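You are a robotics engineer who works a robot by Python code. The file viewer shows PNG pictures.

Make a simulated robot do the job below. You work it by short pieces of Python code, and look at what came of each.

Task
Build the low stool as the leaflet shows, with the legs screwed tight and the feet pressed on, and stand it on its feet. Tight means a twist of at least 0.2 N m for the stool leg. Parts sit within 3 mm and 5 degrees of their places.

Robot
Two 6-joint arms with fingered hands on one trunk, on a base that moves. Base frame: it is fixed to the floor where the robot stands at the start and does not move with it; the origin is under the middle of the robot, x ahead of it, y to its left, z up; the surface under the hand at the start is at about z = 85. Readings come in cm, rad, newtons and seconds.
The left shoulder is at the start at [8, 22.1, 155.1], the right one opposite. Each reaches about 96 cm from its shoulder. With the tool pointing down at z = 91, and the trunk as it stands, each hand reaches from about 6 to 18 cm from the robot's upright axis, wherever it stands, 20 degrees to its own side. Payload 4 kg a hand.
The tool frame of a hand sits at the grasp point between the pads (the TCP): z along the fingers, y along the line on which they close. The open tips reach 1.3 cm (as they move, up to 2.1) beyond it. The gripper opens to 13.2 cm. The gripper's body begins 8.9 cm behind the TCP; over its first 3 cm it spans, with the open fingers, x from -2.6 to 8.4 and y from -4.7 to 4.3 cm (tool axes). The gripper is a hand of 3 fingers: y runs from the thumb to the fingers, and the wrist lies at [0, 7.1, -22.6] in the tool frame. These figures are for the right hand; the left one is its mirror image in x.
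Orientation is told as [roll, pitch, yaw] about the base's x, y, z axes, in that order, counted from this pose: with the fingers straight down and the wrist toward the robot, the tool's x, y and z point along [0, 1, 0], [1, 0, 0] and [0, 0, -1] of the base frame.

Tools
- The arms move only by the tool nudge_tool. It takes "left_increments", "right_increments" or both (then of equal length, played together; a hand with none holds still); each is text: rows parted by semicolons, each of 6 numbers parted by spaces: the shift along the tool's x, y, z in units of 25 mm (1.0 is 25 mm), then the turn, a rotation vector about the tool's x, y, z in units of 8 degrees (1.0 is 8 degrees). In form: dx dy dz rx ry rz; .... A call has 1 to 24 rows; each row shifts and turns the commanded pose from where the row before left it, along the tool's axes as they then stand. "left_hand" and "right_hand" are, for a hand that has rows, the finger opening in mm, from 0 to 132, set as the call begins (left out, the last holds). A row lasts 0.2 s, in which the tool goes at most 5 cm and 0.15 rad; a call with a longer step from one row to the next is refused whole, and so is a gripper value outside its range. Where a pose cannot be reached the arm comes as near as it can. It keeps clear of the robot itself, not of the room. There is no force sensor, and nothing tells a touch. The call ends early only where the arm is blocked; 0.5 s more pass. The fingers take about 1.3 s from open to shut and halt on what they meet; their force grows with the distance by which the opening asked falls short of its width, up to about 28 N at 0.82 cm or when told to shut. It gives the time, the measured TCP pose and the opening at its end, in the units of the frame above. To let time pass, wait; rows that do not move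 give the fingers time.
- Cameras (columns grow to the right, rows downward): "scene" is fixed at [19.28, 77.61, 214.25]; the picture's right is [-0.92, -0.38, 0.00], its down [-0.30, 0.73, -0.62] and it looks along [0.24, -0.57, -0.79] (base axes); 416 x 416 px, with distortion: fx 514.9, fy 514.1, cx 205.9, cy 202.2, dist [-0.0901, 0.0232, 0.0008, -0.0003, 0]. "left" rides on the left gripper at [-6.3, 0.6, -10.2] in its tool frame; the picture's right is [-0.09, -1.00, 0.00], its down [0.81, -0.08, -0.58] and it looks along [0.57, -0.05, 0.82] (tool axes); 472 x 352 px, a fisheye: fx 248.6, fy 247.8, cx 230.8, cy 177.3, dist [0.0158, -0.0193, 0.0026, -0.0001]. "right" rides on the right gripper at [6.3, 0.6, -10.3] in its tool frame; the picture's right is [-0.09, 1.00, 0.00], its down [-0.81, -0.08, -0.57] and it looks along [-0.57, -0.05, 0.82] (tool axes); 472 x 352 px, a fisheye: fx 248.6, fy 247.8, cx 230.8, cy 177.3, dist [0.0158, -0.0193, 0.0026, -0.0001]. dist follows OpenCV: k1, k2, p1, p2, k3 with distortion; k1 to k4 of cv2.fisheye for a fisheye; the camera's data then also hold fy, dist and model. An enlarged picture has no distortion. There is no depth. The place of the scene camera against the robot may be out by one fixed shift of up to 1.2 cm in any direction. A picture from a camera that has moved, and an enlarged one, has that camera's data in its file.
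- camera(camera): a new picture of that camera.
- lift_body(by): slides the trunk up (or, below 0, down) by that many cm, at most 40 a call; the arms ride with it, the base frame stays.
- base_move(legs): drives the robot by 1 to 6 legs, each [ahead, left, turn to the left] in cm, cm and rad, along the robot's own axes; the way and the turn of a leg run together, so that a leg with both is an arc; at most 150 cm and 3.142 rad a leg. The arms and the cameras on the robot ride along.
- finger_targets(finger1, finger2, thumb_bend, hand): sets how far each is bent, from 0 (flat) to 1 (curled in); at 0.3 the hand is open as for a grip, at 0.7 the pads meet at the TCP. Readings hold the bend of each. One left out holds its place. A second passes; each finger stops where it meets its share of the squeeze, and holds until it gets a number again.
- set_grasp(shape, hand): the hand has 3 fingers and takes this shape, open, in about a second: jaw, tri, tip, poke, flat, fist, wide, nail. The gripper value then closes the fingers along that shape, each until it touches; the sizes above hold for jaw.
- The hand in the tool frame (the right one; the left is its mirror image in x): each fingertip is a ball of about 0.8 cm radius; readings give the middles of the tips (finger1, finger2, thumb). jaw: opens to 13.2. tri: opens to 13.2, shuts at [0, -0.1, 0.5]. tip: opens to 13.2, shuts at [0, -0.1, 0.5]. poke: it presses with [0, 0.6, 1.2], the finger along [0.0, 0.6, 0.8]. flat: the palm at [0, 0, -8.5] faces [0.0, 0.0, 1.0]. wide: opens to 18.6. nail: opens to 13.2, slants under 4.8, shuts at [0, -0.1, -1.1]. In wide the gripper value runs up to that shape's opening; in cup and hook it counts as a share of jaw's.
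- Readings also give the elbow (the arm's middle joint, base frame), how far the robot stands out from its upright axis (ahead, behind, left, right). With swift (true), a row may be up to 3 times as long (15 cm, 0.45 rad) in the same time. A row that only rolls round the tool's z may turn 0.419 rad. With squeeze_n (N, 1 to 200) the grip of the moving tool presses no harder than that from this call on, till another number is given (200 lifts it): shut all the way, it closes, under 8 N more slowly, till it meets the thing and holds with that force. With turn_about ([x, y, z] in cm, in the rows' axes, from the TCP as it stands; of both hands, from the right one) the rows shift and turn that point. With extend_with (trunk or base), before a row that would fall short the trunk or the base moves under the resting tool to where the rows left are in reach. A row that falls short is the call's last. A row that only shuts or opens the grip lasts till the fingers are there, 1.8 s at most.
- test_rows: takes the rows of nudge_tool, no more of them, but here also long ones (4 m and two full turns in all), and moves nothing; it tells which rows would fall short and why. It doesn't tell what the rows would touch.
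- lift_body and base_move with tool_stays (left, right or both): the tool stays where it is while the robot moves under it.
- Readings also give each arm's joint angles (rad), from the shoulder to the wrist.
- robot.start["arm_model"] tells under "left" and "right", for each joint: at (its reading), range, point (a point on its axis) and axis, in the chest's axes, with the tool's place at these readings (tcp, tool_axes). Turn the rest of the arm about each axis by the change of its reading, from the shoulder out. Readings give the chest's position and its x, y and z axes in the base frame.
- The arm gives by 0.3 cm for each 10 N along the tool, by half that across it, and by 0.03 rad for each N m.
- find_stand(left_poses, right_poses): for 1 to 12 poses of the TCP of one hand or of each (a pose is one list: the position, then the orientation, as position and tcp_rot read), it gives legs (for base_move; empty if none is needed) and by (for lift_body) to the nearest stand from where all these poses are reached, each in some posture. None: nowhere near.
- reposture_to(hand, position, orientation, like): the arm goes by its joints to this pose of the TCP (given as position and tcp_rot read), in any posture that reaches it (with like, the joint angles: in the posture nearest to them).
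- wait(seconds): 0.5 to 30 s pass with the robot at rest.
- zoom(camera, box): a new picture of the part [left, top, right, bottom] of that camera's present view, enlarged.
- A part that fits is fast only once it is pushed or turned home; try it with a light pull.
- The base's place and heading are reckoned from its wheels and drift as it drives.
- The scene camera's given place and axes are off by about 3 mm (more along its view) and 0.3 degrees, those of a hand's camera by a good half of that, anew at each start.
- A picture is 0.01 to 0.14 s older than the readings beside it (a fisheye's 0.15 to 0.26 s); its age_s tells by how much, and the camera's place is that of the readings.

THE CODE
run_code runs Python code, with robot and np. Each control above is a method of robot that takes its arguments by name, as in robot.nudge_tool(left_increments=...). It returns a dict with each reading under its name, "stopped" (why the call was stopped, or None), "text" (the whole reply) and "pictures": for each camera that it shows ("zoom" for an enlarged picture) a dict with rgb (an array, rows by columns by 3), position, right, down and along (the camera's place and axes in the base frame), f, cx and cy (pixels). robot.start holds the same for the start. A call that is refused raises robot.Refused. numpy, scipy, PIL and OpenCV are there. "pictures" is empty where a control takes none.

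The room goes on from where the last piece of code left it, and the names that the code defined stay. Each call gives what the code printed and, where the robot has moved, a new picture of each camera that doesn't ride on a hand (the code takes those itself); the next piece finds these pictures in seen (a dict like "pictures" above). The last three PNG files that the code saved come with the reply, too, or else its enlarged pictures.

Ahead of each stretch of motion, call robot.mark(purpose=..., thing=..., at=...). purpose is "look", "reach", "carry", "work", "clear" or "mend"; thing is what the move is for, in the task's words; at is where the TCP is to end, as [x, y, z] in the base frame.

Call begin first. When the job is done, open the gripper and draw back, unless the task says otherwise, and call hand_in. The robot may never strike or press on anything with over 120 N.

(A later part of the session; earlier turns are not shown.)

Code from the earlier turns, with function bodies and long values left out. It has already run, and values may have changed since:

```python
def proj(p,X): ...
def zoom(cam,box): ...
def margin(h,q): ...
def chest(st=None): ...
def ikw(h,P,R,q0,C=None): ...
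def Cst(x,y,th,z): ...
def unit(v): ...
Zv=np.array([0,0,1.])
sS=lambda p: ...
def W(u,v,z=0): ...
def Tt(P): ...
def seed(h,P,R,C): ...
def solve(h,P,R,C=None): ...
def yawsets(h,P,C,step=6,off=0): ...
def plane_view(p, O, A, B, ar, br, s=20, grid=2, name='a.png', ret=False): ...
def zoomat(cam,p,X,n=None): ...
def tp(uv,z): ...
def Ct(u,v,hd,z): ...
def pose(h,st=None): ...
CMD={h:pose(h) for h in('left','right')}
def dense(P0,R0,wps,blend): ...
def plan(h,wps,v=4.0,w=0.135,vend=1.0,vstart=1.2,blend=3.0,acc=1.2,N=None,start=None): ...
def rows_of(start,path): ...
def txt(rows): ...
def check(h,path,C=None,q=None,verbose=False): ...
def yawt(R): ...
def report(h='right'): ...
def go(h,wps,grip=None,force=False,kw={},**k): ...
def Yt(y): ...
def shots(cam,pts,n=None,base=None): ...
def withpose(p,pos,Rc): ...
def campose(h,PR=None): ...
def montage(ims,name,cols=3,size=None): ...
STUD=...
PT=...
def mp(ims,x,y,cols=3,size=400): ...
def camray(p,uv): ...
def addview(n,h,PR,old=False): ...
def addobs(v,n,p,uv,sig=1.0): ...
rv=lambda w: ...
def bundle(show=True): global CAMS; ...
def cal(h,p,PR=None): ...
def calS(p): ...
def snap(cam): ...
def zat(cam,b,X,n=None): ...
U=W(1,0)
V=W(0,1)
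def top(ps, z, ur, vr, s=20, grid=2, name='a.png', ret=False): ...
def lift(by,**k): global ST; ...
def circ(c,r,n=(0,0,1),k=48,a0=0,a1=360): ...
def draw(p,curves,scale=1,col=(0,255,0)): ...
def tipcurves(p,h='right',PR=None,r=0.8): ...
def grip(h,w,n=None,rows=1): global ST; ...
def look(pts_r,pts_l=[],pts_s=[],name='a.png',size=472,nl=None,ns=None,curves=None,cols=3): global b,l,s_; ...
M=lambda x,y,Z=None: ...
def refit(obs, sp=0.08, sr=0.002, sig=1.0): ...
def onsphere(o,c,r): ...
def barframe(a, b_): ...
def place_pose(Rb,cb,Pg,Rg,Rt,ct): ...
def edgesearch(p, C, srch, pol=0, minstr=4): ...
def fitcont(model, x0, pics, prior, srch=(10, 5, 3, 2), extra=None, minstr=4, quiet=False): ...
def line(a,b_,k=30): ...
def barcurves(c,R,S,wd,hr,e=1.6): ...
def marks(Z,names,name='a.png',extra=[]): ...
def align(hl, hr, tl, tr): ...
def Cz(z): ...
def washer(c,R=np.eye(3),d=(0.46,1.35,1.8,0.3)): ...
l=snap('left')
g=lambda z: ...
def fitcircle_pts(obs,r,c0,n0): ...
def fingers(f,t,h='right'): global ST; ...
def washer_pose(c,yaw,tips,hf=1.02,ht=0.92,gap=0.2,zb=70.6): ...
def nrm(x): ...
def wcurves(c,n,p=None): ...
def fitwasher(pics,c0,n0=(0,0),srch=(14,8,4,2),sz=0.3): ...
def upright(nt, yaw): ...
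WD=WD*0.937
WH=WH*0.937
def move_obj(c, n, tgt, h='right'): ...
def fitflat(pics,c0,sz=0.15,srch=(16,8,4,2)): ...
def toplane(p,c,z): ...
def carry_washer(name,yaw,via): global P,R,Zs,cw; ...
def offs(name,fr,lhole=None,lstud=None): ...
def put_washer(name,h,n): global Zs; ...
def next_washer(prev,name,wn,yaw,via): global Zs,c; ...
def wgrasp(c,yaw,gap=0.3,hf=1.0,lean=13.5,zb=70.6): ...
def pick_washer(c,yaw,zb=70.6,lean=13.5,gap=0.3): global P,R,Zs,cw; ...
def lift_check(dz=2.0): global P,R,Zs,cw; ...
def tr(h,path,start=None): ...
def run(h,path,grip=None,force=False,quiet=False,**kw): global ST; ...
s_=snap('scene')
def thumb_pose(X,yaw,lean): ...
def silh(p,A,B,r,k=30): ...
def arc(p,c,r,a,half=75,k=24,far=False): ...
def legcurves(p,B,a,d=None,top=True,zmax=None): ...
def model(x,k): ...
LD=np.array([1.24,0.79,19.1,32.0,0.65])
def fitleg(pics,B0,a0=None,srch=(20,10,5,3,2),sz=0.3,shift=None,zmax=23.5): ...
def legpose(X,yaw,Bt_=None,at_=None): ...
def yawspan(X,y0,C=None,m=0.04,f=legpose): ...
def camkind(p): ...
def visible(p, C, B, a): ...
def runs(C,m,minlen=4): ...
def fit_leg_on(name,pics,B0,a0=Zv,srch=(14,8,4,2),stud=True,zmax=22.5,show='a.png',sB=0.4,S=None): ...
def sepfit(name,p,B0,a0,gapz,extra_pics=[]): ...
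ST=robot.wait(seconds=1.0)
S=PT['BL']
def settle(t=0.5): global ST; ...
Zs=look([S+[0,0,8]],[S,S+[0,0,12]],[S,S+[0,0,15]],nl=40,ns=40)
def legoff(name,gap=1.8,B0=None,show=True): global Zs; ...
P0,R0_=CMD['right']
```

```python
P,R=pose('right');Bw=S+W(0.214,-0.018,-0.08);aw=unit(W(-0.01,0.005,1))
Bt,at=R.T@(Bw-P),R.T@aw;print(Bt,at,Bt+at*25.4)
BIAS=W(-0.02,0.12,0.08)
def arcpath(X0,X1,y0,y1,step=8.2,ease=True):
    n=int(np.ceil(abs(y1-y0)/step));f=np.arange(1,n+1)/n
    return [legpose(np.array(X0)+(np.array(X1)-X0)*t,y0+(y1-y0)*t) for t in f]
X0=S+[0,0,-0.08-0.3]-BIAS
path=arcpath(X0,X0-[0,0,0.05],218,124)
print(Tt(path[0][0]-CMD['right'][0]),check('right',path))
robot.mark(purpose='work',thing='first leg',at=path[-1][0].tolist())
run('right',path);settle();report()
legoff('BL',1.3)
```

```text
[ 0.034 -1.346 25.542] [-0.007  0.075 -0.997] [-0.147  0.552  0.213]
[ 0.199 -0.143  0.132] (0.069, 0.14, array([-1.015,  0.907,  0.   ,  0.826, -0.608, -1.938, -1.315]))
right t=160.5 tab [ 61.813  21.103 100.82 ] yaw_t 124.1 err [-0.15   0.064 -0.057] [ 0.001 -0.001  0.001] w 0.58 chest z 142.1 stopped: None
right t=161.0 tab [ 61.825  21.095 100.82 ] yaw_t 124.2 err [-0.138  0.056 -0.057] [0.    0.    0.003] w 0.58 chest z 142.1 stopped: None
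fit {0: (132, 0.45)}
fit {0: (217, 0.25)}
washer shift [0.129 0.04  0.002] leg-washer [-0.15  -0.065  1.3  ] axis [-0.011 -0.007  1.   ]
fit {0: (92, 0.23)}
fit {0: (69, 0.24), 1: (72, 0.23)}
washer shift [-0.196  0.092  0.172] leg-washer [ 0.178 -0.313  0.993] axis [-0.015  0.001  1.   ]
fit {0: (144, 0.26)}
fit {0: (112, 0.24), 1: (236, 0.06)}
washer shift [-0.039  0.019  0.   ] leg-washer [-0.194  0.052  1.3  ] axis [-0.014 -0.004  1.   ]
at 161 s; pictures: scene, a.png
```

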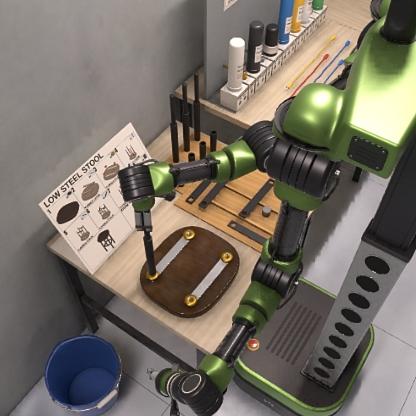

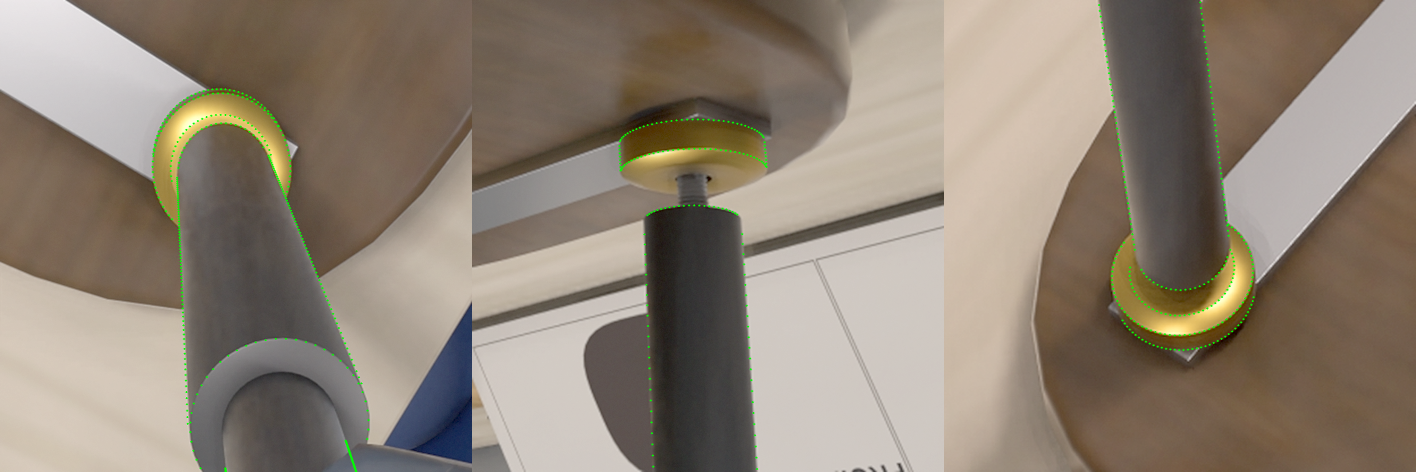

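```python
P0,R0_=CMD['right']
go('right',[(P0+W(0.25,0.08,-0.7),R0_)],v=0.3)
settle();report()
legoff('BL',0.6)
```

```text
right t=162.0 tab [ 62.09   21.243 100.35 ] yaw_t 124.2 err [-0.123  0.124  0.173] [ 0.001 -0.001  0.003] w 0.58 chest z 142.11 stopped: None
right t=162.5 tab [ 62.09   21.243 100.35 ] yaw_t 124.2 err [-0.123  0.124  0.173] [0.    0.    0.003] w 0.58 chest z 142.1 stopped: None
fit {0: (134, 0.54)}
fit {0: (222, 0.24)}
washer shift [0.16  0.006 0.001] leg-washer [-0.139  0.006  0.6  ] axis [-0.  0.  1.]
fit {0: (92, 0.24)}
fit {0: (74, 0.23), 1: (72, 0.2)}
washer shift [-0.233  0.129  0.191] leg-washer [ 0.227 -0.297  0.363] axis [-0.003  0.004  1.   ]
fit {0: (145, 0.25)}
fit {0: (119, 0.25), 1: (231, 0.2)}
washer shift [-0.04   0.019  0.   ] leg-washer [-0.416  0.344  0.6  ] axis [ 0.01  -0.013  1.   ]
at 163 s; pictures: scene, a.png
```

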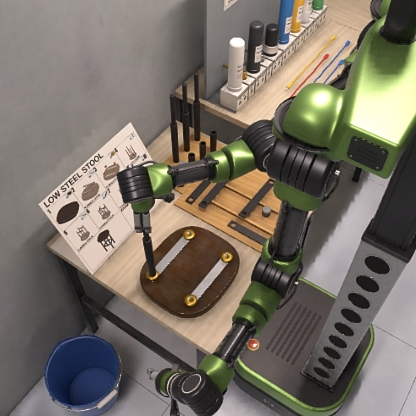

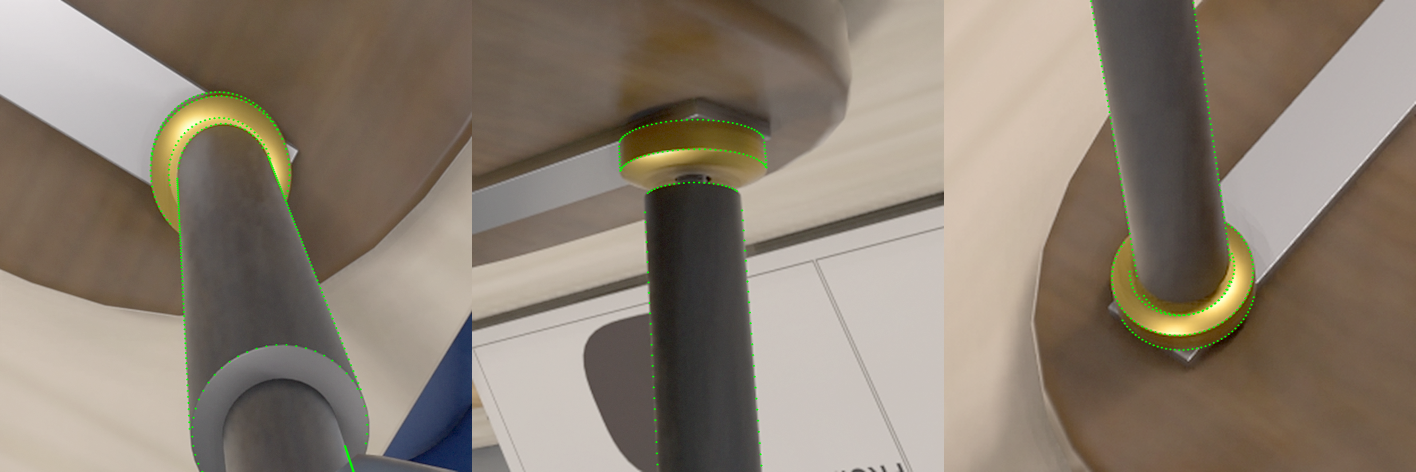

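```python
def gap(name,g0=0.4,show=None):
    global l,GZ
    S=PT[name];l=snap('left');p=zat('left',l,S-[0,0,0.5],30);w0=np.r_[S[:2],S[2]-1.52]
    dv=unit((S-p['position'])*[1,1,0]);lat=np.cross(Zv,dv)
    def model(x,k):
        cw=w0+lat*x[0]+Zv*x[1];B=cw+lat*x[2]+Zv*x[3]
        return [arc(p,cw-Zv*WD[3],WD[2],Zv,70,40),arc(p,cw-Zv*WH,WD[2],Zv,80,40),arc(p,B,LD[0]-0.02,Zv,65,40)]+silh(p,cw-Zv*WH*0.95,cw-Zv*0.25,WD[2],8)+silh(p,B+Zv*0.6,B+unit(Zv+lat*x[4])*7,LD[0],30)
    x=fitcont(lambda x_,k:[c for i,c in enumerate(model(np.r_[x_,0,g0,0],k)) if i in(0,1,3,4)],[0,0.1],[p],np.array([.3,.3]),srch=(14,8,4,2),minstr=3,quiet=True)
    x=fitcont(model,[*x,0,g0,0],[p],np.array([.1,.1,.2,.3,.05]),srch=(7,4,2),minstr=3,quiet=True)
    GZ=draw(dict(p,rgb=g(p)),model(x,0));
    print(name,'gap %.3f lateral %.2f tilt %.3f washer lat %.2f z %.2f'%(x[3],x[2],x[4],x[0],x[1]));return x[3]
g0=gap('BL',0.45);ims=[GZ]
BIAS=W(-0.05,0.1,0.05)
Xg=lambda name,gp,push: np.r_[PT[name][:2],PT[name][2]-1.52+gp-push]-BIAS
robot.mark(purpose='work',thing='first leg',at=CMD['right'][0].tolist())
pa=arcpath(Xg('BL',g0,0.15),Xg('BL',g0,0.2),124,220);pb=arcpath(Xg('BL',g0,0.35),Xg('BL',g0,0.4),220,122)
print(Tt(pa[0][0]-CMD['right'][0]),len(pa+pb))
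run('right',pa+pb);settle();report()
g1=gap('BL',0.4);ims.append(GZ);montage(ims,'a.png',size=600,cols=2)
```

```text
BL gap 0.488 lateral -0.05 tilt 0.004 washer lat -0.08 z 0.10
[-0.145 -0.028 -0.026] 24
right t=167.9 tab [ 62.187  21.172 100.13 ] yaw_t 122.3 err [0.213 0.119 0.224] [-0.003  0.002  0.005] w 0.45 chest z 142.12 stopped: None
right t=168.4 tab [ 62.187  21.172 100.13 ] yaw_t 122.1 err [0.213 0.119 0.224] [-0.002 -0.004  0.002] w 0.45 chest z 142.12 stopped: None
BL gap 0.468 lateral -0.05 tilt 0.004 washer lat -0.06 z 0.21
at 168 s; pictures: scene, a.png
```

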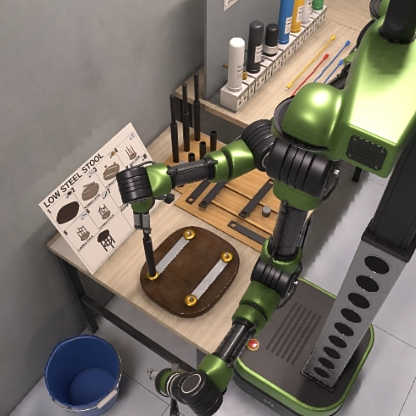

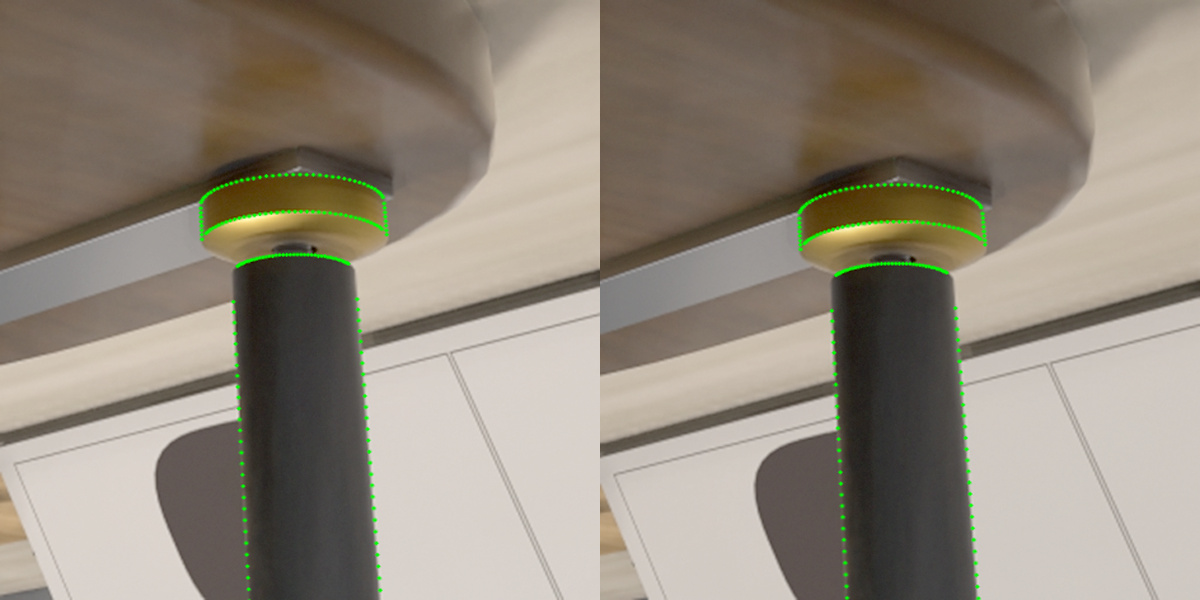

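```python
def stroke(name,gp,yhi,ylo,push=0.25,sink=0.035,step=8.3,ystart=None,**kw):
    y0=yawt(CMD['right'][1]) if ystart is None else ystart
    while y0<ylo-60:y0+=360
    X=Xg(name,gp,0)
    pa=[CMD['right']]+arcpath(X,X,y0,yhi,step)
    run('right',pa,grip=30,quiet=True,**kw)
    pb=[CMD['right']]+arcpath(Xg(name,gp,push),Xg(name,gp,push+sink),yhi,ylo,step)
    run('right',pb,grip=0,**kw)
gs=[g1]
for i in range(2):
    stroke('BL',gs[-1],222,120);gs.append(gap('BL',gs[-1]));ims.append(GZ)
print(gs,ST['right_fingertips']);montage(ims,'a.png',size=472,cols=2)
```

```text
right t=176.8 tab [ 61.547  21.251 100.03 ] yaw_t 120.3 err [-0.408  0.204  0.03 ] [0.002 0.001 0.005] w 0.39 chest z 142.16 stopped: None
BL gap 0.453 lateral -0.04 tilt 0.004 washer lat -0.04 z 0.11
right t=185.2 tab [ 61.584  21.218 100.04 ] yaw_t 120.2 err [-0.37   0.171  0.054] [ 0.002 -0.002  0.004] w 0.63 chest z 142.26 stopped: None
BL gap 0.422 lateral -0.04 tilt 0.004 washer lat -0.08 z 0.09
[np.float64(0.46779742196662527), np.float64(0.45333172516965203), np.float64(0.42154742417407975)] [[1.26, -0.26, 0.0], [-1.22, 1.53, 0.49], [0.07, -0.73, 0.25]]
at 185 s; pictures: scene, a.png
```

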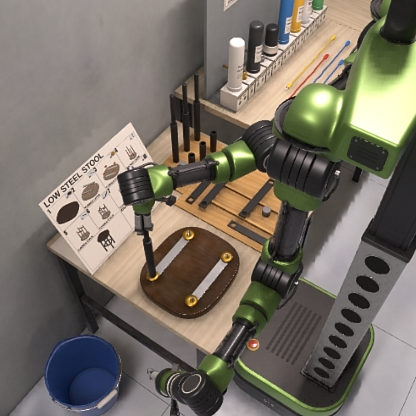

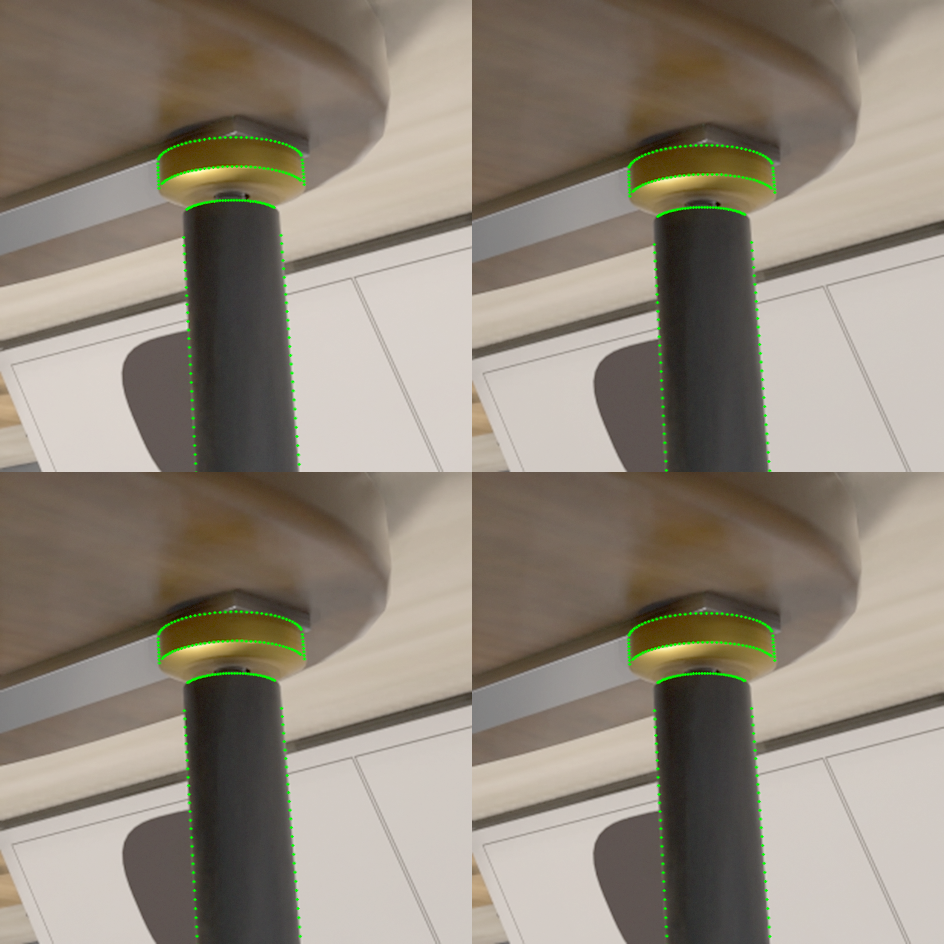

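```python
P,R=pose('right');Zs=look([P,P+[0,0,-20]],[],[P+[0,0,1]],ns=40);montage([g(z) for z in Zs],'a.png',size=472)
def spin(X,lean,yaw,G=np.array([0,0.5,0.4]),tiltx=0):
    R=Yt(yaw)@rv([np.radians(lean),0,0])@rv([0,np.radians(tiltx),0]);return np.array(X)-R@G,R
def span2(X,lean,C,m=0.04,tiltx=0):
    c=C[0]+C[1]@[7.5,-22,0];hd=np.degrees(np.arctan2(*Tt(X-c)[[1,0]]))
    f=lambda X_,y:spin(X_,lean,y,tiltx=tiltx)
    if solve('right',*f(X,hd+150),C)[1]<m:return 0
    lo,hi=yawspan(X,hd+150,C,m,f);return int(hi-lo)
for lean,depth in [(-4,7.5),(-10,6),(-15,4.5),(-20,3),(-25,2),(-30,1.5)]:
    print(lean,depth,{d:max(span2(np.array([7.5+d,-22,106.4-depth]),lean,Cst(0,0,0,zc)) for zc in (158.4,155,151,147)) for d in (41,46,50.5,54,58,61,65)})
```

```text
-4 7.5 {41: 102, 46: 108, 50.5: 116, 54: 132, 58: 140, 61: 138, 65: 110}
-10 6 {41: 104, 46: 108, 50.5: 116, 54: 126, 58: 162, 61: 166, 65: 130}
-15 4.5 {41: 102, 46: 106, 50.5: 116, 54: 124, 58: 144, 61: 340, 65: 340}
-20 3 {41: 102, 46: 106, 50.5: 114, 54: 122, 58: 140, 61: 340, 65: 300}
-25 2 {41: 104, 46: 110, 50.5: 118, 54: 128, 58: 148, 61: 338, 65: 116}
-30 1.5 {41: 110, 46: 120, 50.5: 130, 54: 144, 58: 336, 61: 150, 65: 0}
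at 185 s; pictures: a.png
```

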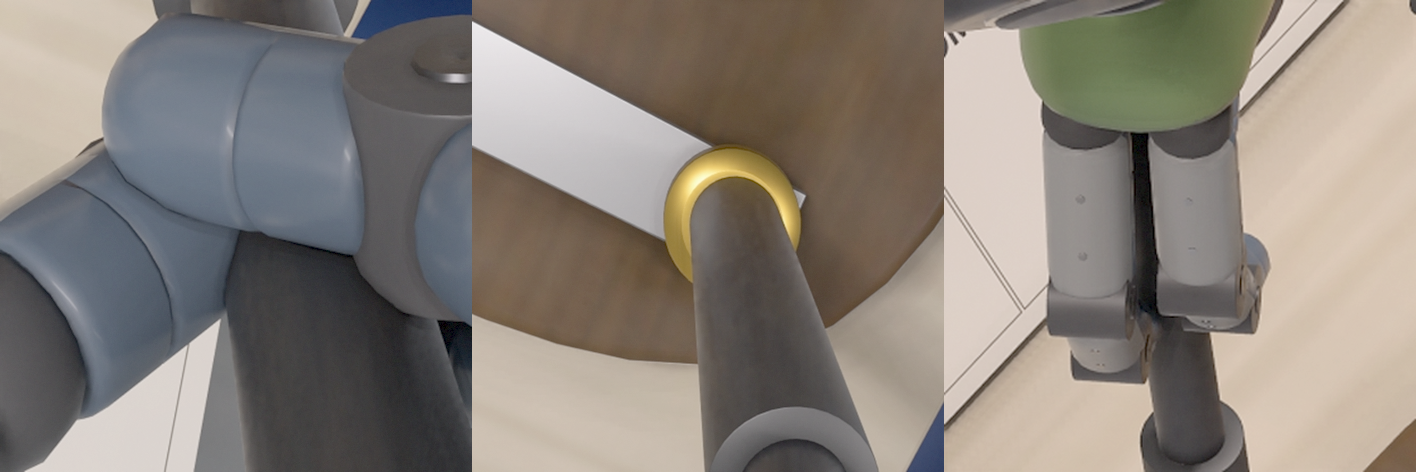

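```python
def sweep(X,lean,C,half=165,step=10):
    c=C[0]+C[1]@[7.5,-22,0];hd=np.degrees(np.arctan2(*Tt(X-c)[[1,0]]))
    q,m=solve('right',*spin(X,lean,hd+half),C);worst=m;q4=9;jump=0
    for y in np.arange(hd+half,hd-half-1,-step):
        q2,e=ikw('right',*spin(X,lean,y),q,C);worst=min(worst,margin('right',q2) if e<1e-3 else -e);q4=min(q4,q2[3]);jump=max(jump,np.abs(q2-q).max());q=q2
    return round(float(worst),3),round(float(q4),2),round(float(jump),2),round(float(hd),1)
S=PT['BL']
for lean,depth in [(-12,5),(-15,4.5),(-18,4)]:
    print(lean,depth,{zc:sweep(np.r_[S[:2],106.6-depth],lean,Cz(zc))[:3] for zc in (146,147.5,149,150.5,152,153.5)})
print(sweep(np.r_[S[:2],102],-15,Cz(150)))
```

```text
-12 5 {146: (-0.193, 0.76, 0.2), 147.5: (-0.127, 0.71, 0.2), 149: (-0.059, 0.65, 0.19), 150.5: (0.013, 0.57, 0.19), 152: (0.083, 0.48, 0.19), 153.5: (0.162, 0.29, 0.2)}
-15 4.5 {146: (-0.216, 0.89, 0.21), 147.5: (-0.157, 0.85, 0.2), 149: (-0.096, 0.8, 0.2), 150.5: (-0.033, 0.74, 0.19), 152: (0.026, 0.68, 0.19), 153.5: (0.085, 0.61, 0.19)}
-18 4 {146: (-0.222, 0.86, 0.21), 147.5: (-0.166, 0.82, 0.21), 149: (-0.11, 0.77, 0.2), 150.5: (-0.052, 0.72, 0.2), 152: (0.006, 0.66, 0.19), 153.5: (0.055, 0.58, 0.19)}
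(-0.05, 0.76, 0.19, 53.9)
at 185 s; pictures: none, as the robot has not moved
```

```python
print(sweep(np.r_[S[:2],101.4],-11,Cz(152.5)))
robot.mark(purpose='work',thing='first leg',at=CMD['right'][0].tolist())
grip('right',32)
lift(10.4,tool_stays='both');print(ST['left_position'],ST['left_joint angles'])
LEAN=-11;GT=np.array([0,0.5,0.4])
def spinpath(X0,X1,y0,y1,lean0,lean1,step=8.4):
    n=int(np.ceil(abs(y1-y0)/step));f=np.arange(1,n+1)/n
    return [spin(np.array(X0)+(np.array(X1)-X0)*t,lean0+(lean1-lean0)*t,y0+(y1-y0)*t,GT) for t in f]
BIAS=W(-0.05,0.1,0.05)
Xs=np.r_[S[:2],101.4]-BIAS
P0,R0_=CMD['right']
pa=spinpath(P0+R0_@GT,Xs,120,218,-4.3,LEAN,8.0)
run('right',pa);settle();report()
def legintool(name,show='a.png'):
    # where the leg's axis passes the fingertips, in the tool frame
    P,R=pose('right');b=snap('right');S=PT[name]
    pics=[zat('right',b,P+R@[0,0.5,1.5]),zat('right',b,P+R@[0,0.5,10]),zat('right',b,P+R@[0,0.5,-2])]
    B0=np.r_[S[:2],S[2]-1.2];ax=lambda x:unit(Zv+x[2]*U+x[3]*V)
    def model(x,k):
        G=np.r_[S[:2],P[2]]+x[0]*U+x[1]*V;a=ax(x);p=pics[k];sh=G+a*(B0[2]+LD[2]-P[2])
        return silh(p,sh+a*1.0,G+a*3.0,LD[1],60)+silh(p,sh-a*15,sh-a*0.3,LD[0],40)
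    x=fitcont(model,[0,0,0,0],pics,np.array([.4,.4,.004,.004]),srch=(30,14,6,3),minstr=3,quiet=True)
    G=np.r_[S[:2],P[2]]+x[0]*U+x[1]*V;t=R.T@(G-P);a=R.T@ax(x);t=t+a*(GT[2]-t[2])/a[2]
    if show:montage([draw(dict(p,rgb=g(p)),model(x,k)) for k,p in enumerate(pics)],show,size=472)
    print('leg in tool',t,'off (u,v)',x[:2],x[2:]);return t
t=legintool('BL')
```

```text
(-2.896, 0.03, 3.55, 53.9)
right t=186.6 tab [61.53  21.186 99.94 ] yaw_t 120.3 err [-0.425  0.139 -0.046] [0.002 0.    0.005] w 3.29 chest z 142.17 stopped: None
[[1.16, 2.6, 0.51], [-1.15, 2.47, 0.49], [0.06, -2.44, 0.41]] [0.59, 0.6, 0.6]
right t=188.8 tab [61.65 21.15 99.96] yaw_t 120.3 err [-0.304  0.103 -0.026] [0.002 0.    0.005] w 3.32 chest z 150.87 stopped: None
[42.85, 37.0, 82.95] [1.606, 0.033, 0.0, 1.342, 0.829, -1.478, 2.077]
right t=192.0 tab [ 61.904  22.022 101.7  ] yaw_t -142.0 err [-0.343  0.061  0.053] [-0.    -0.008  0.002] w 3.32 chest z 150.88 stopped: None
right t=192.5 tab [ 61.912  22.034 101.71 ] yaw_t -142.0 err [-0.335  0.073  0.063] [ 0.001 -0.008  0.002] w 3.32 chest z 150.88 stopped: None
leg in tool [-0.172  0.396  0.4  ] off (u,v) [-0.308  0.171] [-0.001  0.   ]
at 193 s; pictures: scene, a.png
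```

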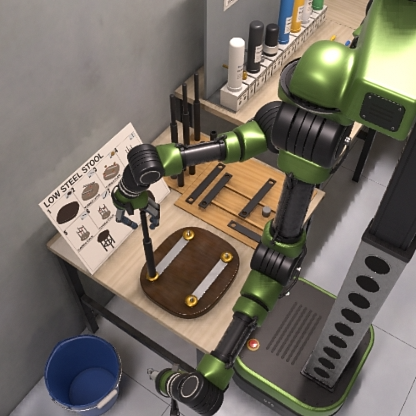

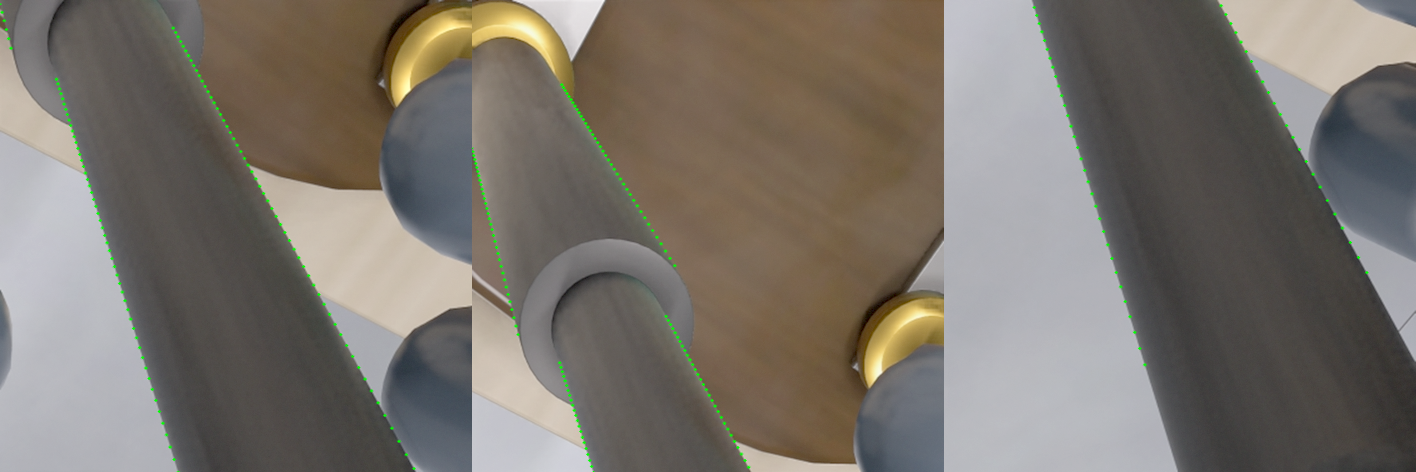

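```python
def seatcheck(names,show='a.png'):
    global s_
    s_=snap('scene');ims=[];out={}
    for n in names:
        p=zat('scene',s_,PT[n]-[0,0,1],30);w0=np.r_[PT[n][:2],PT[n][2]-1.52]
        def model(x,k): return [circ(PT[n]+np.r_[x,0],0.29,Zv,30)]+silh(p,PT[n]+np.r_[x,-1.2],PT[n]+np.r_[x,-0.2],0.39,8)
        x=fitcont(model,[0,0],[p],np.array([.3,.3]),srch=(10,6,3,2),minstr=3,quiet=True);out[n]=np.r_[x,0]
        print(n,Tt(out[n]));ims.append(draw(p,model(x,0),472/416))
    montage(ims,show,size=472);return out
d=seatcheck(['FL','FR','BR'])
for zc in (150.88,151.5,152):
    print(zc,{(ln,dp):sweep(np.r_[S[:2],106.6-dp],ln,Cz(zc))[:2] for ln,dp in [(-9,5.5),(-10,5.2),(-11,5.2),(-11,6),(-12,5.5)]})
```

```text
FL [-0.048 -0.099  0.   ]
FR [-0.101  0.008  0.   ]
BR [-0.112  0.268  0.   ]
150.88 {(-9, 5.5): (-2.706, 0.03), (-10, 5.2): (0.102, 0.34), (-11, 5.2): (0.06, 0.46), (-11, 6): (0.111, 0.38), (-12, 5.5): (0.053, 0.52)}
151.5 {(-9, 5.5): (-2.789, 0.03), (-10, 5.2): (-0.003, 0.19), (-11, 5.2): (0.098, 0.4), (-11, 6): (0.159, 0.26), (-12, 5.5): (0.084, 0.47)}
152 {(-9, 5.5): (-2.644, 0.03), (-10, 5.2): (-2.808, 0.03), (-11, 5.2): (0.138, 0.34), (-11, 6): (-2.776, 0.03), (-12, 5.5): (0.114, 0.43)}
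at 193 s; pictures: a.png
```

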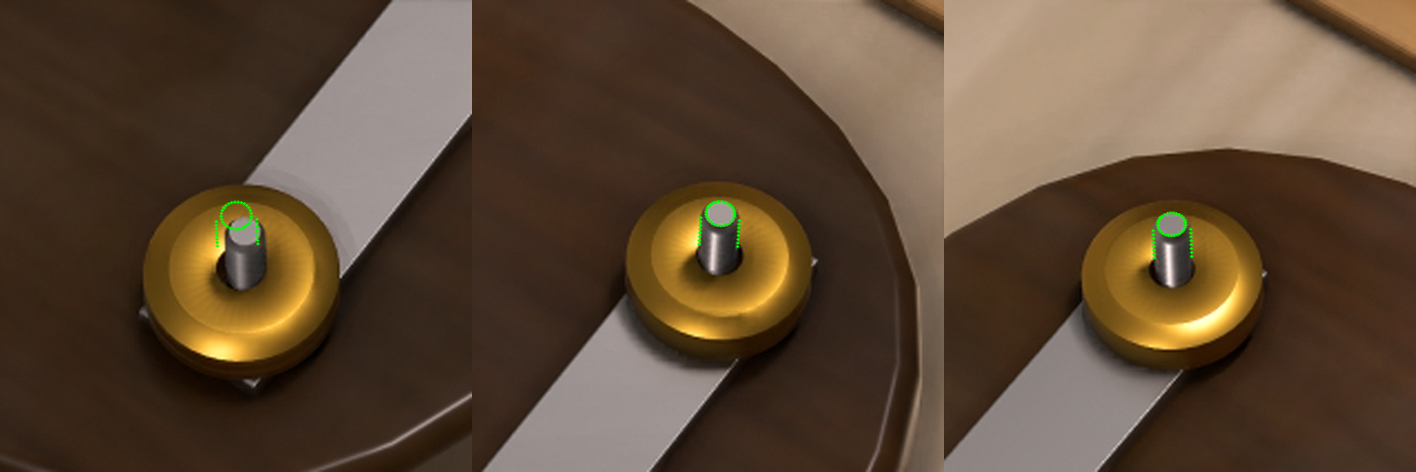

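```python
SEAT0={k:PT[k].copy() for k in STUD}
def seatset(dx,dy,th):
    c=np.mean(list(SEAT0.values()),0)
    return {k:c+rv([0,0,th])@(v-c)+[dx,dy,0] for k,v in SEAT0.items()}
SEATX=np.zeros(3)
def seatfit(names,legs=[],x0=None,show='a.png',srch=(14,8,4,2)):
    global s_,SEATX
    s_=snap('scene');pics=[zat('scene',s_,PT[n]-[0,0,1],30) for n in names]+[zat('scene',s_,PT[n]+[0,0,2],40) for n in legs];al=names+legs
    def model(x,k):
        S=seatset(*x)[al[k]];p=pics[k]
        if k<len(names): return [circ(S,0.29,Zv,30)]+silh(p,S+[0,0,-1.2],S+[0,0,-0.2],0.39,10)
        return silh(p,S+[0,0,-0.5],S+[0,0,9],LD[0],30)
    SEATX=fitcont(model,SEATX if x0 is None else x0,pics,np.array([.5,.5,.05]),srch=srch,minstr=3)
    PT.update(seatset(*SEATX));print('seat',Tt(np.r_[SEATX[:2],0]),np.degrees(SEATX[2]).round(2))
    if show:montage([draw(p,model(SEATX,k),472/416) for k,p in enumerate(pics)],show,size=472,cols=min(3,len(pics)) if len(pics)!=4 else 2)
seatfit(['FL','FR','BR'],['BL'],x0=[*W(-0.26,0.13)[:2],0.017],srch=(6,3,2))
print({k:Tt(PT[k]) for k in STUD})
S=PT['BL'];P,R=pose('right')
# re-base the tracked command on the camera's view of the leg
CMD['right']=(np.r_[S[:2],0]+[0,0,P[2]+(R@t)[2]]-CMD['right'][1]@t,CMD['right'][1]);print(Tt(CMD['right'][0]),Tt(P))
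BIAS=np.zeros(3);Xs=np.r_[S[:2],100.9]
print(sweep(Xs,-11,chest()))
pc=[spin(Xs,-11,218,GT)];pb=spinpath(Xs,Xs-[0,0,0.25],218,-110,-11,-11)
print(len(pb),check('right',pc+pb),tr('right',pc+pb))
```

```text
fit {0: (50, 0.27), 1: (50, 0.62), 2: (50, 0.24), 3: (60, 0.25)}
seat [-0.248  0.17   0.   ] 0.77
{'FL': array([46.329, 22.252, 75.847]), 'BL': array([61.377, 21.986, 75.817]), 'BR': array([60.989,  3.018, 75.858]), 'FR': array([45.984,  3.315, 75.831])}
[ 61.849  22.137 101.706] [ 61.912  22.034 101.71 ]
(0.09, 0.41, 0.19, 54.3)
40 (0.098, 0.16, array([-0.944,  0.751,  0.   ,  0.884,  0.151, -1.148,  2.833])) (True, 'every row is in reach')
at 193 s; pictures: scene, a.png
```

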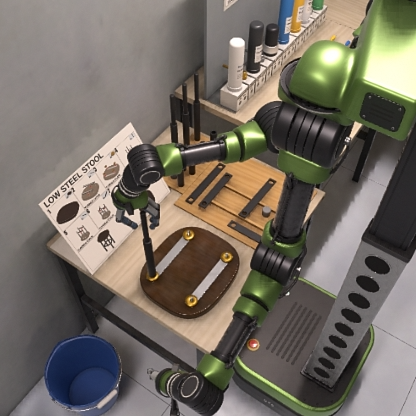

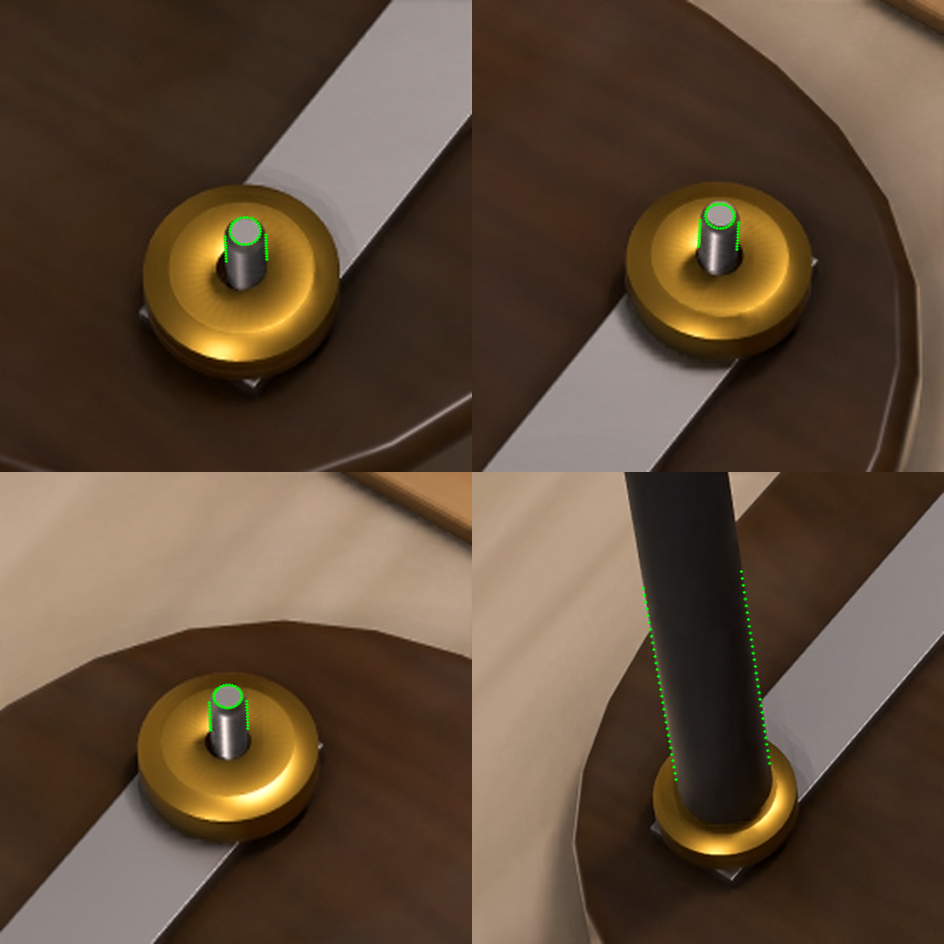

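```python
def longstroke(name,z,yhi,ylo,lean,n=16,push=0.1,sink=0.115):
    S=PT[name];Xs=np.r_[S[:2],z]
    pc=[spin(Xs,lean,yhi,GT)]
    if np.linalg.norm(pc[0][0]-CMD['right'][0])>0.03: run('right',pc,quiet=True)
    pb=spinpath(Xs-[0,0,push],Xs-[0,0,push+sink],yhi,ylo,lean,lean)
    run('right',[CMD['right']]+pb,grip=0,squeeze_n=n);print(ST['right_fingertips'])
def windback(name,z,yhi,ylo,lean):
    S=PT[name];Xs=np.r_[S[:2],z];P0,R0_=CMD['right']
    run('right',[CMD['right']]+spinpath(P0+R0_@GT,Xs,ylo,yhi,lean,lean),grip=32,squeeze_n=200)
robot.mark(purpose='work',thing='first leg',at=pb[-1][0].tolist())
longstroke('BL',100.9,218,-110,-11);gs.append(gap('BL',gs[-1]-0.1))
seatfit(['FL','FR','BR'],['BL'],srch=(10,6,3,2),show=None);montage([GZ],'a.png',cols=1,size=472)
```

```text
right t=203.8 tab [ 61.588  22.404 101.08 ] yaw_t -109.9 err [ 0.017 -0.115  0.098] [ 0.005 -0.003  0.001] w 0.75 chest z 150.89 stopped: None
[[1.23, 1.12, 0.49], [-1.2, 0.8, 0.38], [0.01, -1.02, 0.31]]
BL gap 0.296 lateral -0.05 tilt 0.003 washer lat -0.06 z 0.28
fit {0: (50, 0.27), 1: (50, 0.5), 2: (50, 0.23), 3: (60, 0.24)}
seat [-0.252  0.168  0.   ] 0.79
at 204 s; pictures: scene, a.png
```

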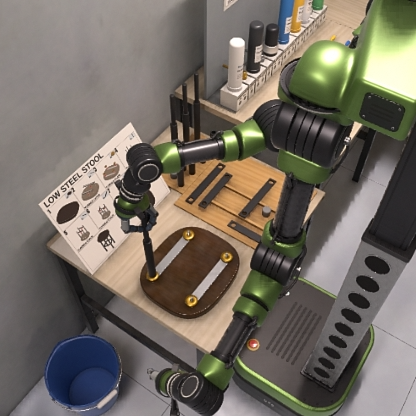

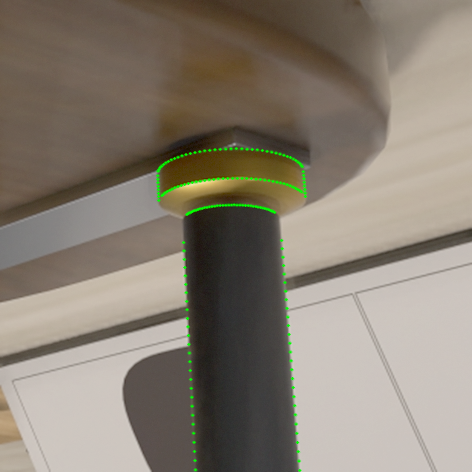

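```python
windback('BL',100.8,218,-110,-11)
longstroke('BL',100.8,218,-110,-11);gs.append(gap('BL',gs[-1]-0.12))
seatfit(['FL','FR','BR'],['BL'],srch=(10,6,3,2),show=None);montage([GZ],'a.png',cols=1,size=472)
```

```text
right t=213.9 tab [ 61.819  22.229 101.21 ] yaw_t -141.6 err [ 0.002 -0.106  0.113] [ 0.003 -0.     0.007] w 3.24 chest z 150.9 stopped: None
right t=224.0 tab [ 61.627  22.413 100.97 ] yaw_t -109.8 err [ 0.062 -0.106  0.088] [ 0.009 -0.002  0.003] w 0.74 chest z 150.84 stopped: None
[[1.21, 1.23, 0.44], [-1.25, 1.05, 0.55], [0.01, -0.97, 0.4]]
BL gap 0.191 lateral -0.05 tilt 0.001 washer lat -0.06 z 0.31
fit {0: (50, 0.28), 1: (50, 0.49), 2: (50, 0.25), 3: (60, 0.23)}
seat [-0.257  0.167  0.   ] 0.79
at 224 s; pictures: scene, a.png
```

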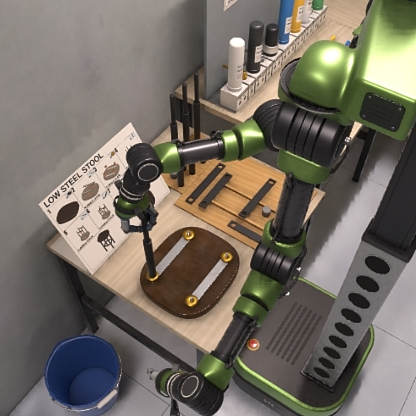

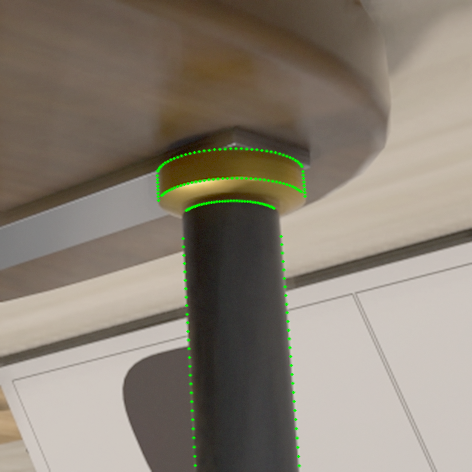

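```python
def turn(name,z0,z1,y0,y1,lean,first=False,n=16,step=8.4):
    S=PT[name];pb=spinpath(np.r_[S[:2],z0],np.r_[S[:2],z1],y0,y1,lean,lean,step)
    if first: run('right',[CMD['right']]+pb,grip=0,squeeze_n=n)
    else: run('right',pb,squeeze_n=n)
    print(ST['right_fingertips'])
def texpic():
    P,R=pose('right');b=snap('right');z=zoom('right',[195,140,265,210]);im=z['rgb'].astype(float)
    m=np.median(im[200:400,200:300]);return np.clip((im-m)*7+128,0,255).astype(np.uint8)
windback('BL',100.7,218,-110,-11)
turn('BL',100.6,100.53,218,26,-11,first=True);gs.append(gap('BL',gs[-1]-0.07));t1=texpic()
th0=SEATX[2];seatfit(['FL','FR','BR'],['BL'],srch=(10,6,3,2),show=None)
if abs(SEATX[2]-th0)<0.005 and gs[-1]>0.08:
    turn('BL',100.53,100.48,26,-110,-11);gs.append(gap('BL',gs[-1]-0.05));t2=texpic()
    seatfit(['FL','FR','BR'],['BL'],srch=(10,6,3,2),show=None);montage([GZ,t1,t2],'a.png',size=472)
```

```text
right t=234.3 tab [ 61.679  22.168 101.41 ] yaw_t -141.7 err [-0.133 -0.167  0.413] [-0.002 -0.003  0.006] w 3.31 chest z 150.84 stopped: None
right t=240.9 tab [ 61.027  21.58  101.22 ] yaw_t 26.0 err [ 0.172 -0.157  0.393] [-0.007 -0.003 -0.001] w 0.8 chest z 150.72 stopped: None
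[[1.19, 1.22, 0.52], [-1.19, 0.96, 0.51], [0.0, -0.97, 0.38]]
BL gap -0.047 lateral -0.04 tilt 0.002 washer lat -0.02 z 0.26
fit {0: (50, 0.22), 1: (50, 0.51), 2: (50, 0.24), 3: (60, 0.27)}
seat [-0.26   0.168  0.   ] 0.78
at 241 s; pictures: scene, 723_zoom.png, 724_zoom.png, 725_zoom.png
```

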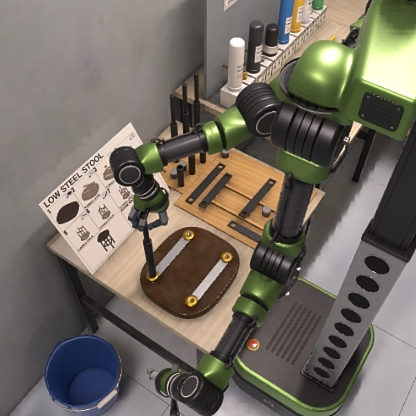

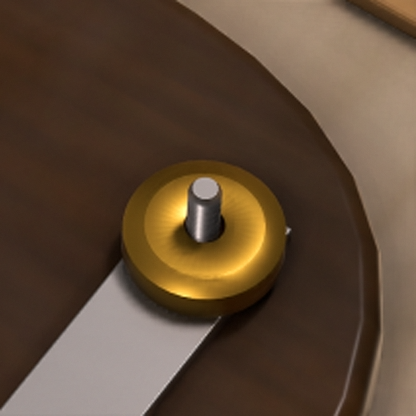

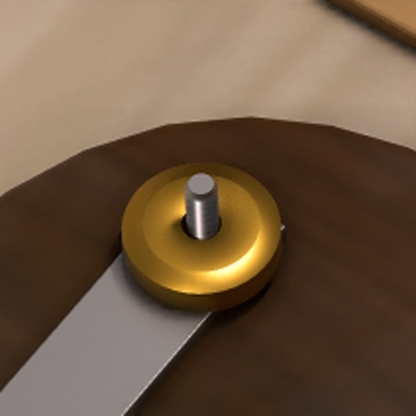

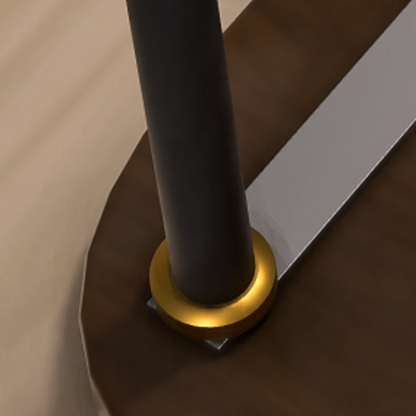

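```python
import inspect
print(CMD['right'][0],pose('right')[0],GT)
l=snap('left');p=zat('left',l,PT['BL']-[0,0,0.8],30);s_=snap('scene')
montage([p['rgb'],GZ,zat('scene',s_,PT['BL']-[0,0,1],30)['rgb'],l['rgb']],'a.png',size=700,cols=2)
```

```text
[ 64.045   8.61  100.827] [ 64.18   8.42 101.22] [0.  0.5 0.4]
at 241 s; pictures: a.png
```

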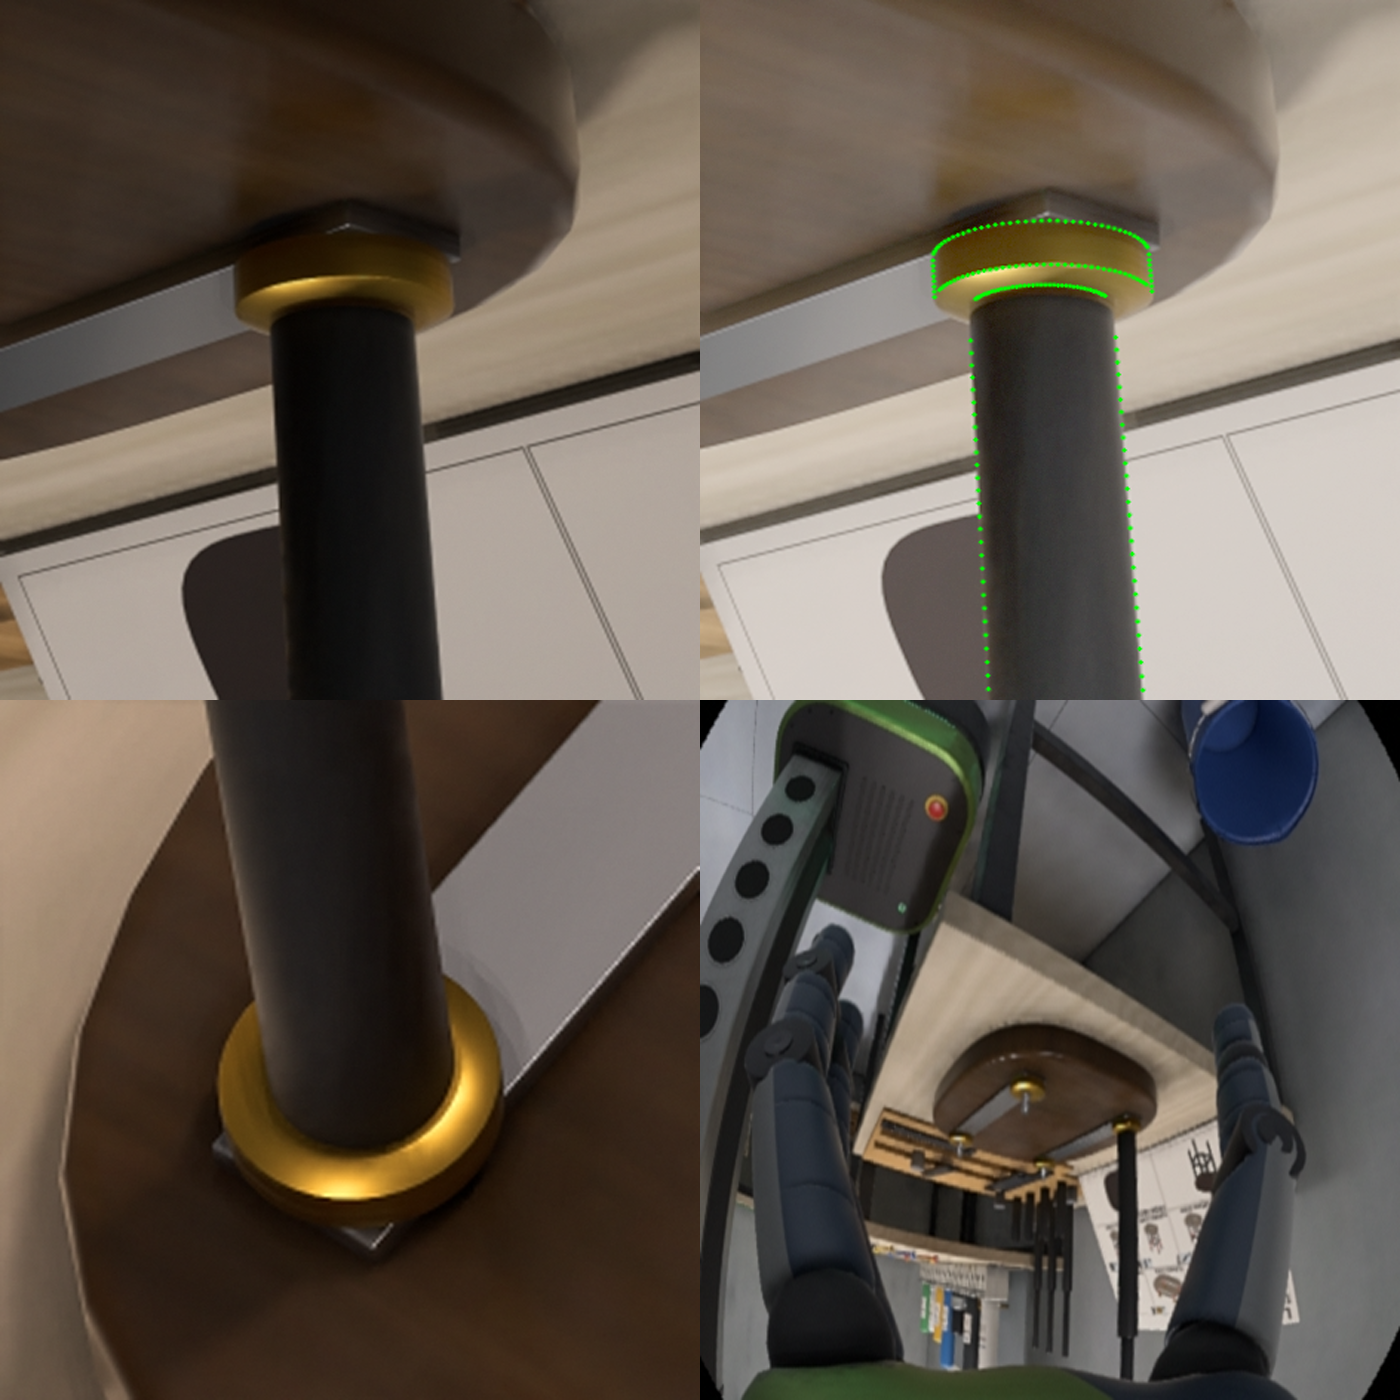

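```python
def gap(name,g0=0.4,show=None,cam='left'):
    global l,GZ,GP
    S=PT[name];l=snap(cam);p=zat(cam,l,S-[0,0,0.5],30);w0=np.r_[S[:2],S[2]-1.52];GP=p
    dv=unit((S-p['position'])*[1,1,0]);lat=np.cross(Zv,dv)
    def model(x,k):
        cw=w0+lat*x[0]+Zv*x[1];B=cw+lat*x[2]+Zv*x[3]
        return [arc(p,cw-Zv*WD[3],WD[2],Zv,70,40),arc(p,cw-Zv*WH,WD[2],Zv,80,40),arc(p,B,LD[0]-0.02,Zv,65,40)]+silh(p,cw-Zv*WH*0.95,cw-Zv*0.25,WD[2],8)+silh(p,B+Zv*0.6,B+unit(Zv+lat*x[4])*7,LD[0],30)
    x=fitcont(lambda x_,k:[c for i,c in enumerate(model(np.r_[x_,0,g0,0],k)) if i in(0,1,3,4)],[0,0.1],[p],np.array([.3,.3]),srch=(14,8,4,2),minstr=3,quiet=True)
    x=fitcont(model,[*x,0,g0,0],[p],np.array([.1,.1,.2,.3,.05]),srch=(3,2,2),minstr=3,quiet=True)
    GZ=draw(dict(p,rgb=g(p)),model(x,0));
    # intensity profile along the front line of the leg
    cw=w0+lat*x[0]+Zv*x[1];hs=np.arange(-0.4,0.61,0.04);im=p['rgb'].astype(float).sum(2)
    from scipy.ndimage import map_coordinates
    pr=[]
    for h_ in hs:
        q=np.array([proj(p,X_) for X_ in arc(p,cw+lat*x[2]+Zv*h_,LD[0]-0.02,Zv,30,15)]);pr.append(map_coordinates(im,[q[:,1],q[:,0]],order=1).mean())
    print(name,'gap %.3f lateral %.2f tilt %.3f washer lat %.2f z %.2f'%(x[3],x[2],x[4],x[0],x[1]));print(' '.join('%.2f:%d'%(a,b_) for a,b_ in zip(hs,pr)));return x[3]
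gap('BL',0.14)
import cv2
montage([GZ[100:330,110:340],g(GP)[100:330,110:340]],'a.png',size=700,cols=2)
print(GZ.shape)
```

```text
BL gap 0.123 lateral -0.04 tilt 0.002 washer lat -0.02 z 0.26
-0.40:322 -0.36:351 -0.32:315 -0.28:288 -0.24:259 -0.20:226 -0.16:197 -0.12:170 -0.08:147 -0.04:99 -0.00:54 0.04:41 0.08:37 0.12:33 0.16:26 0.20:29 0.24:35 0.28:38 0.32:40 0.36:41 0.40:43 0.44:43 0.48:43 0.52:42 0.56:42 0.60:43
(472, 472, 3)
at 241 s; pictures: a.png
```

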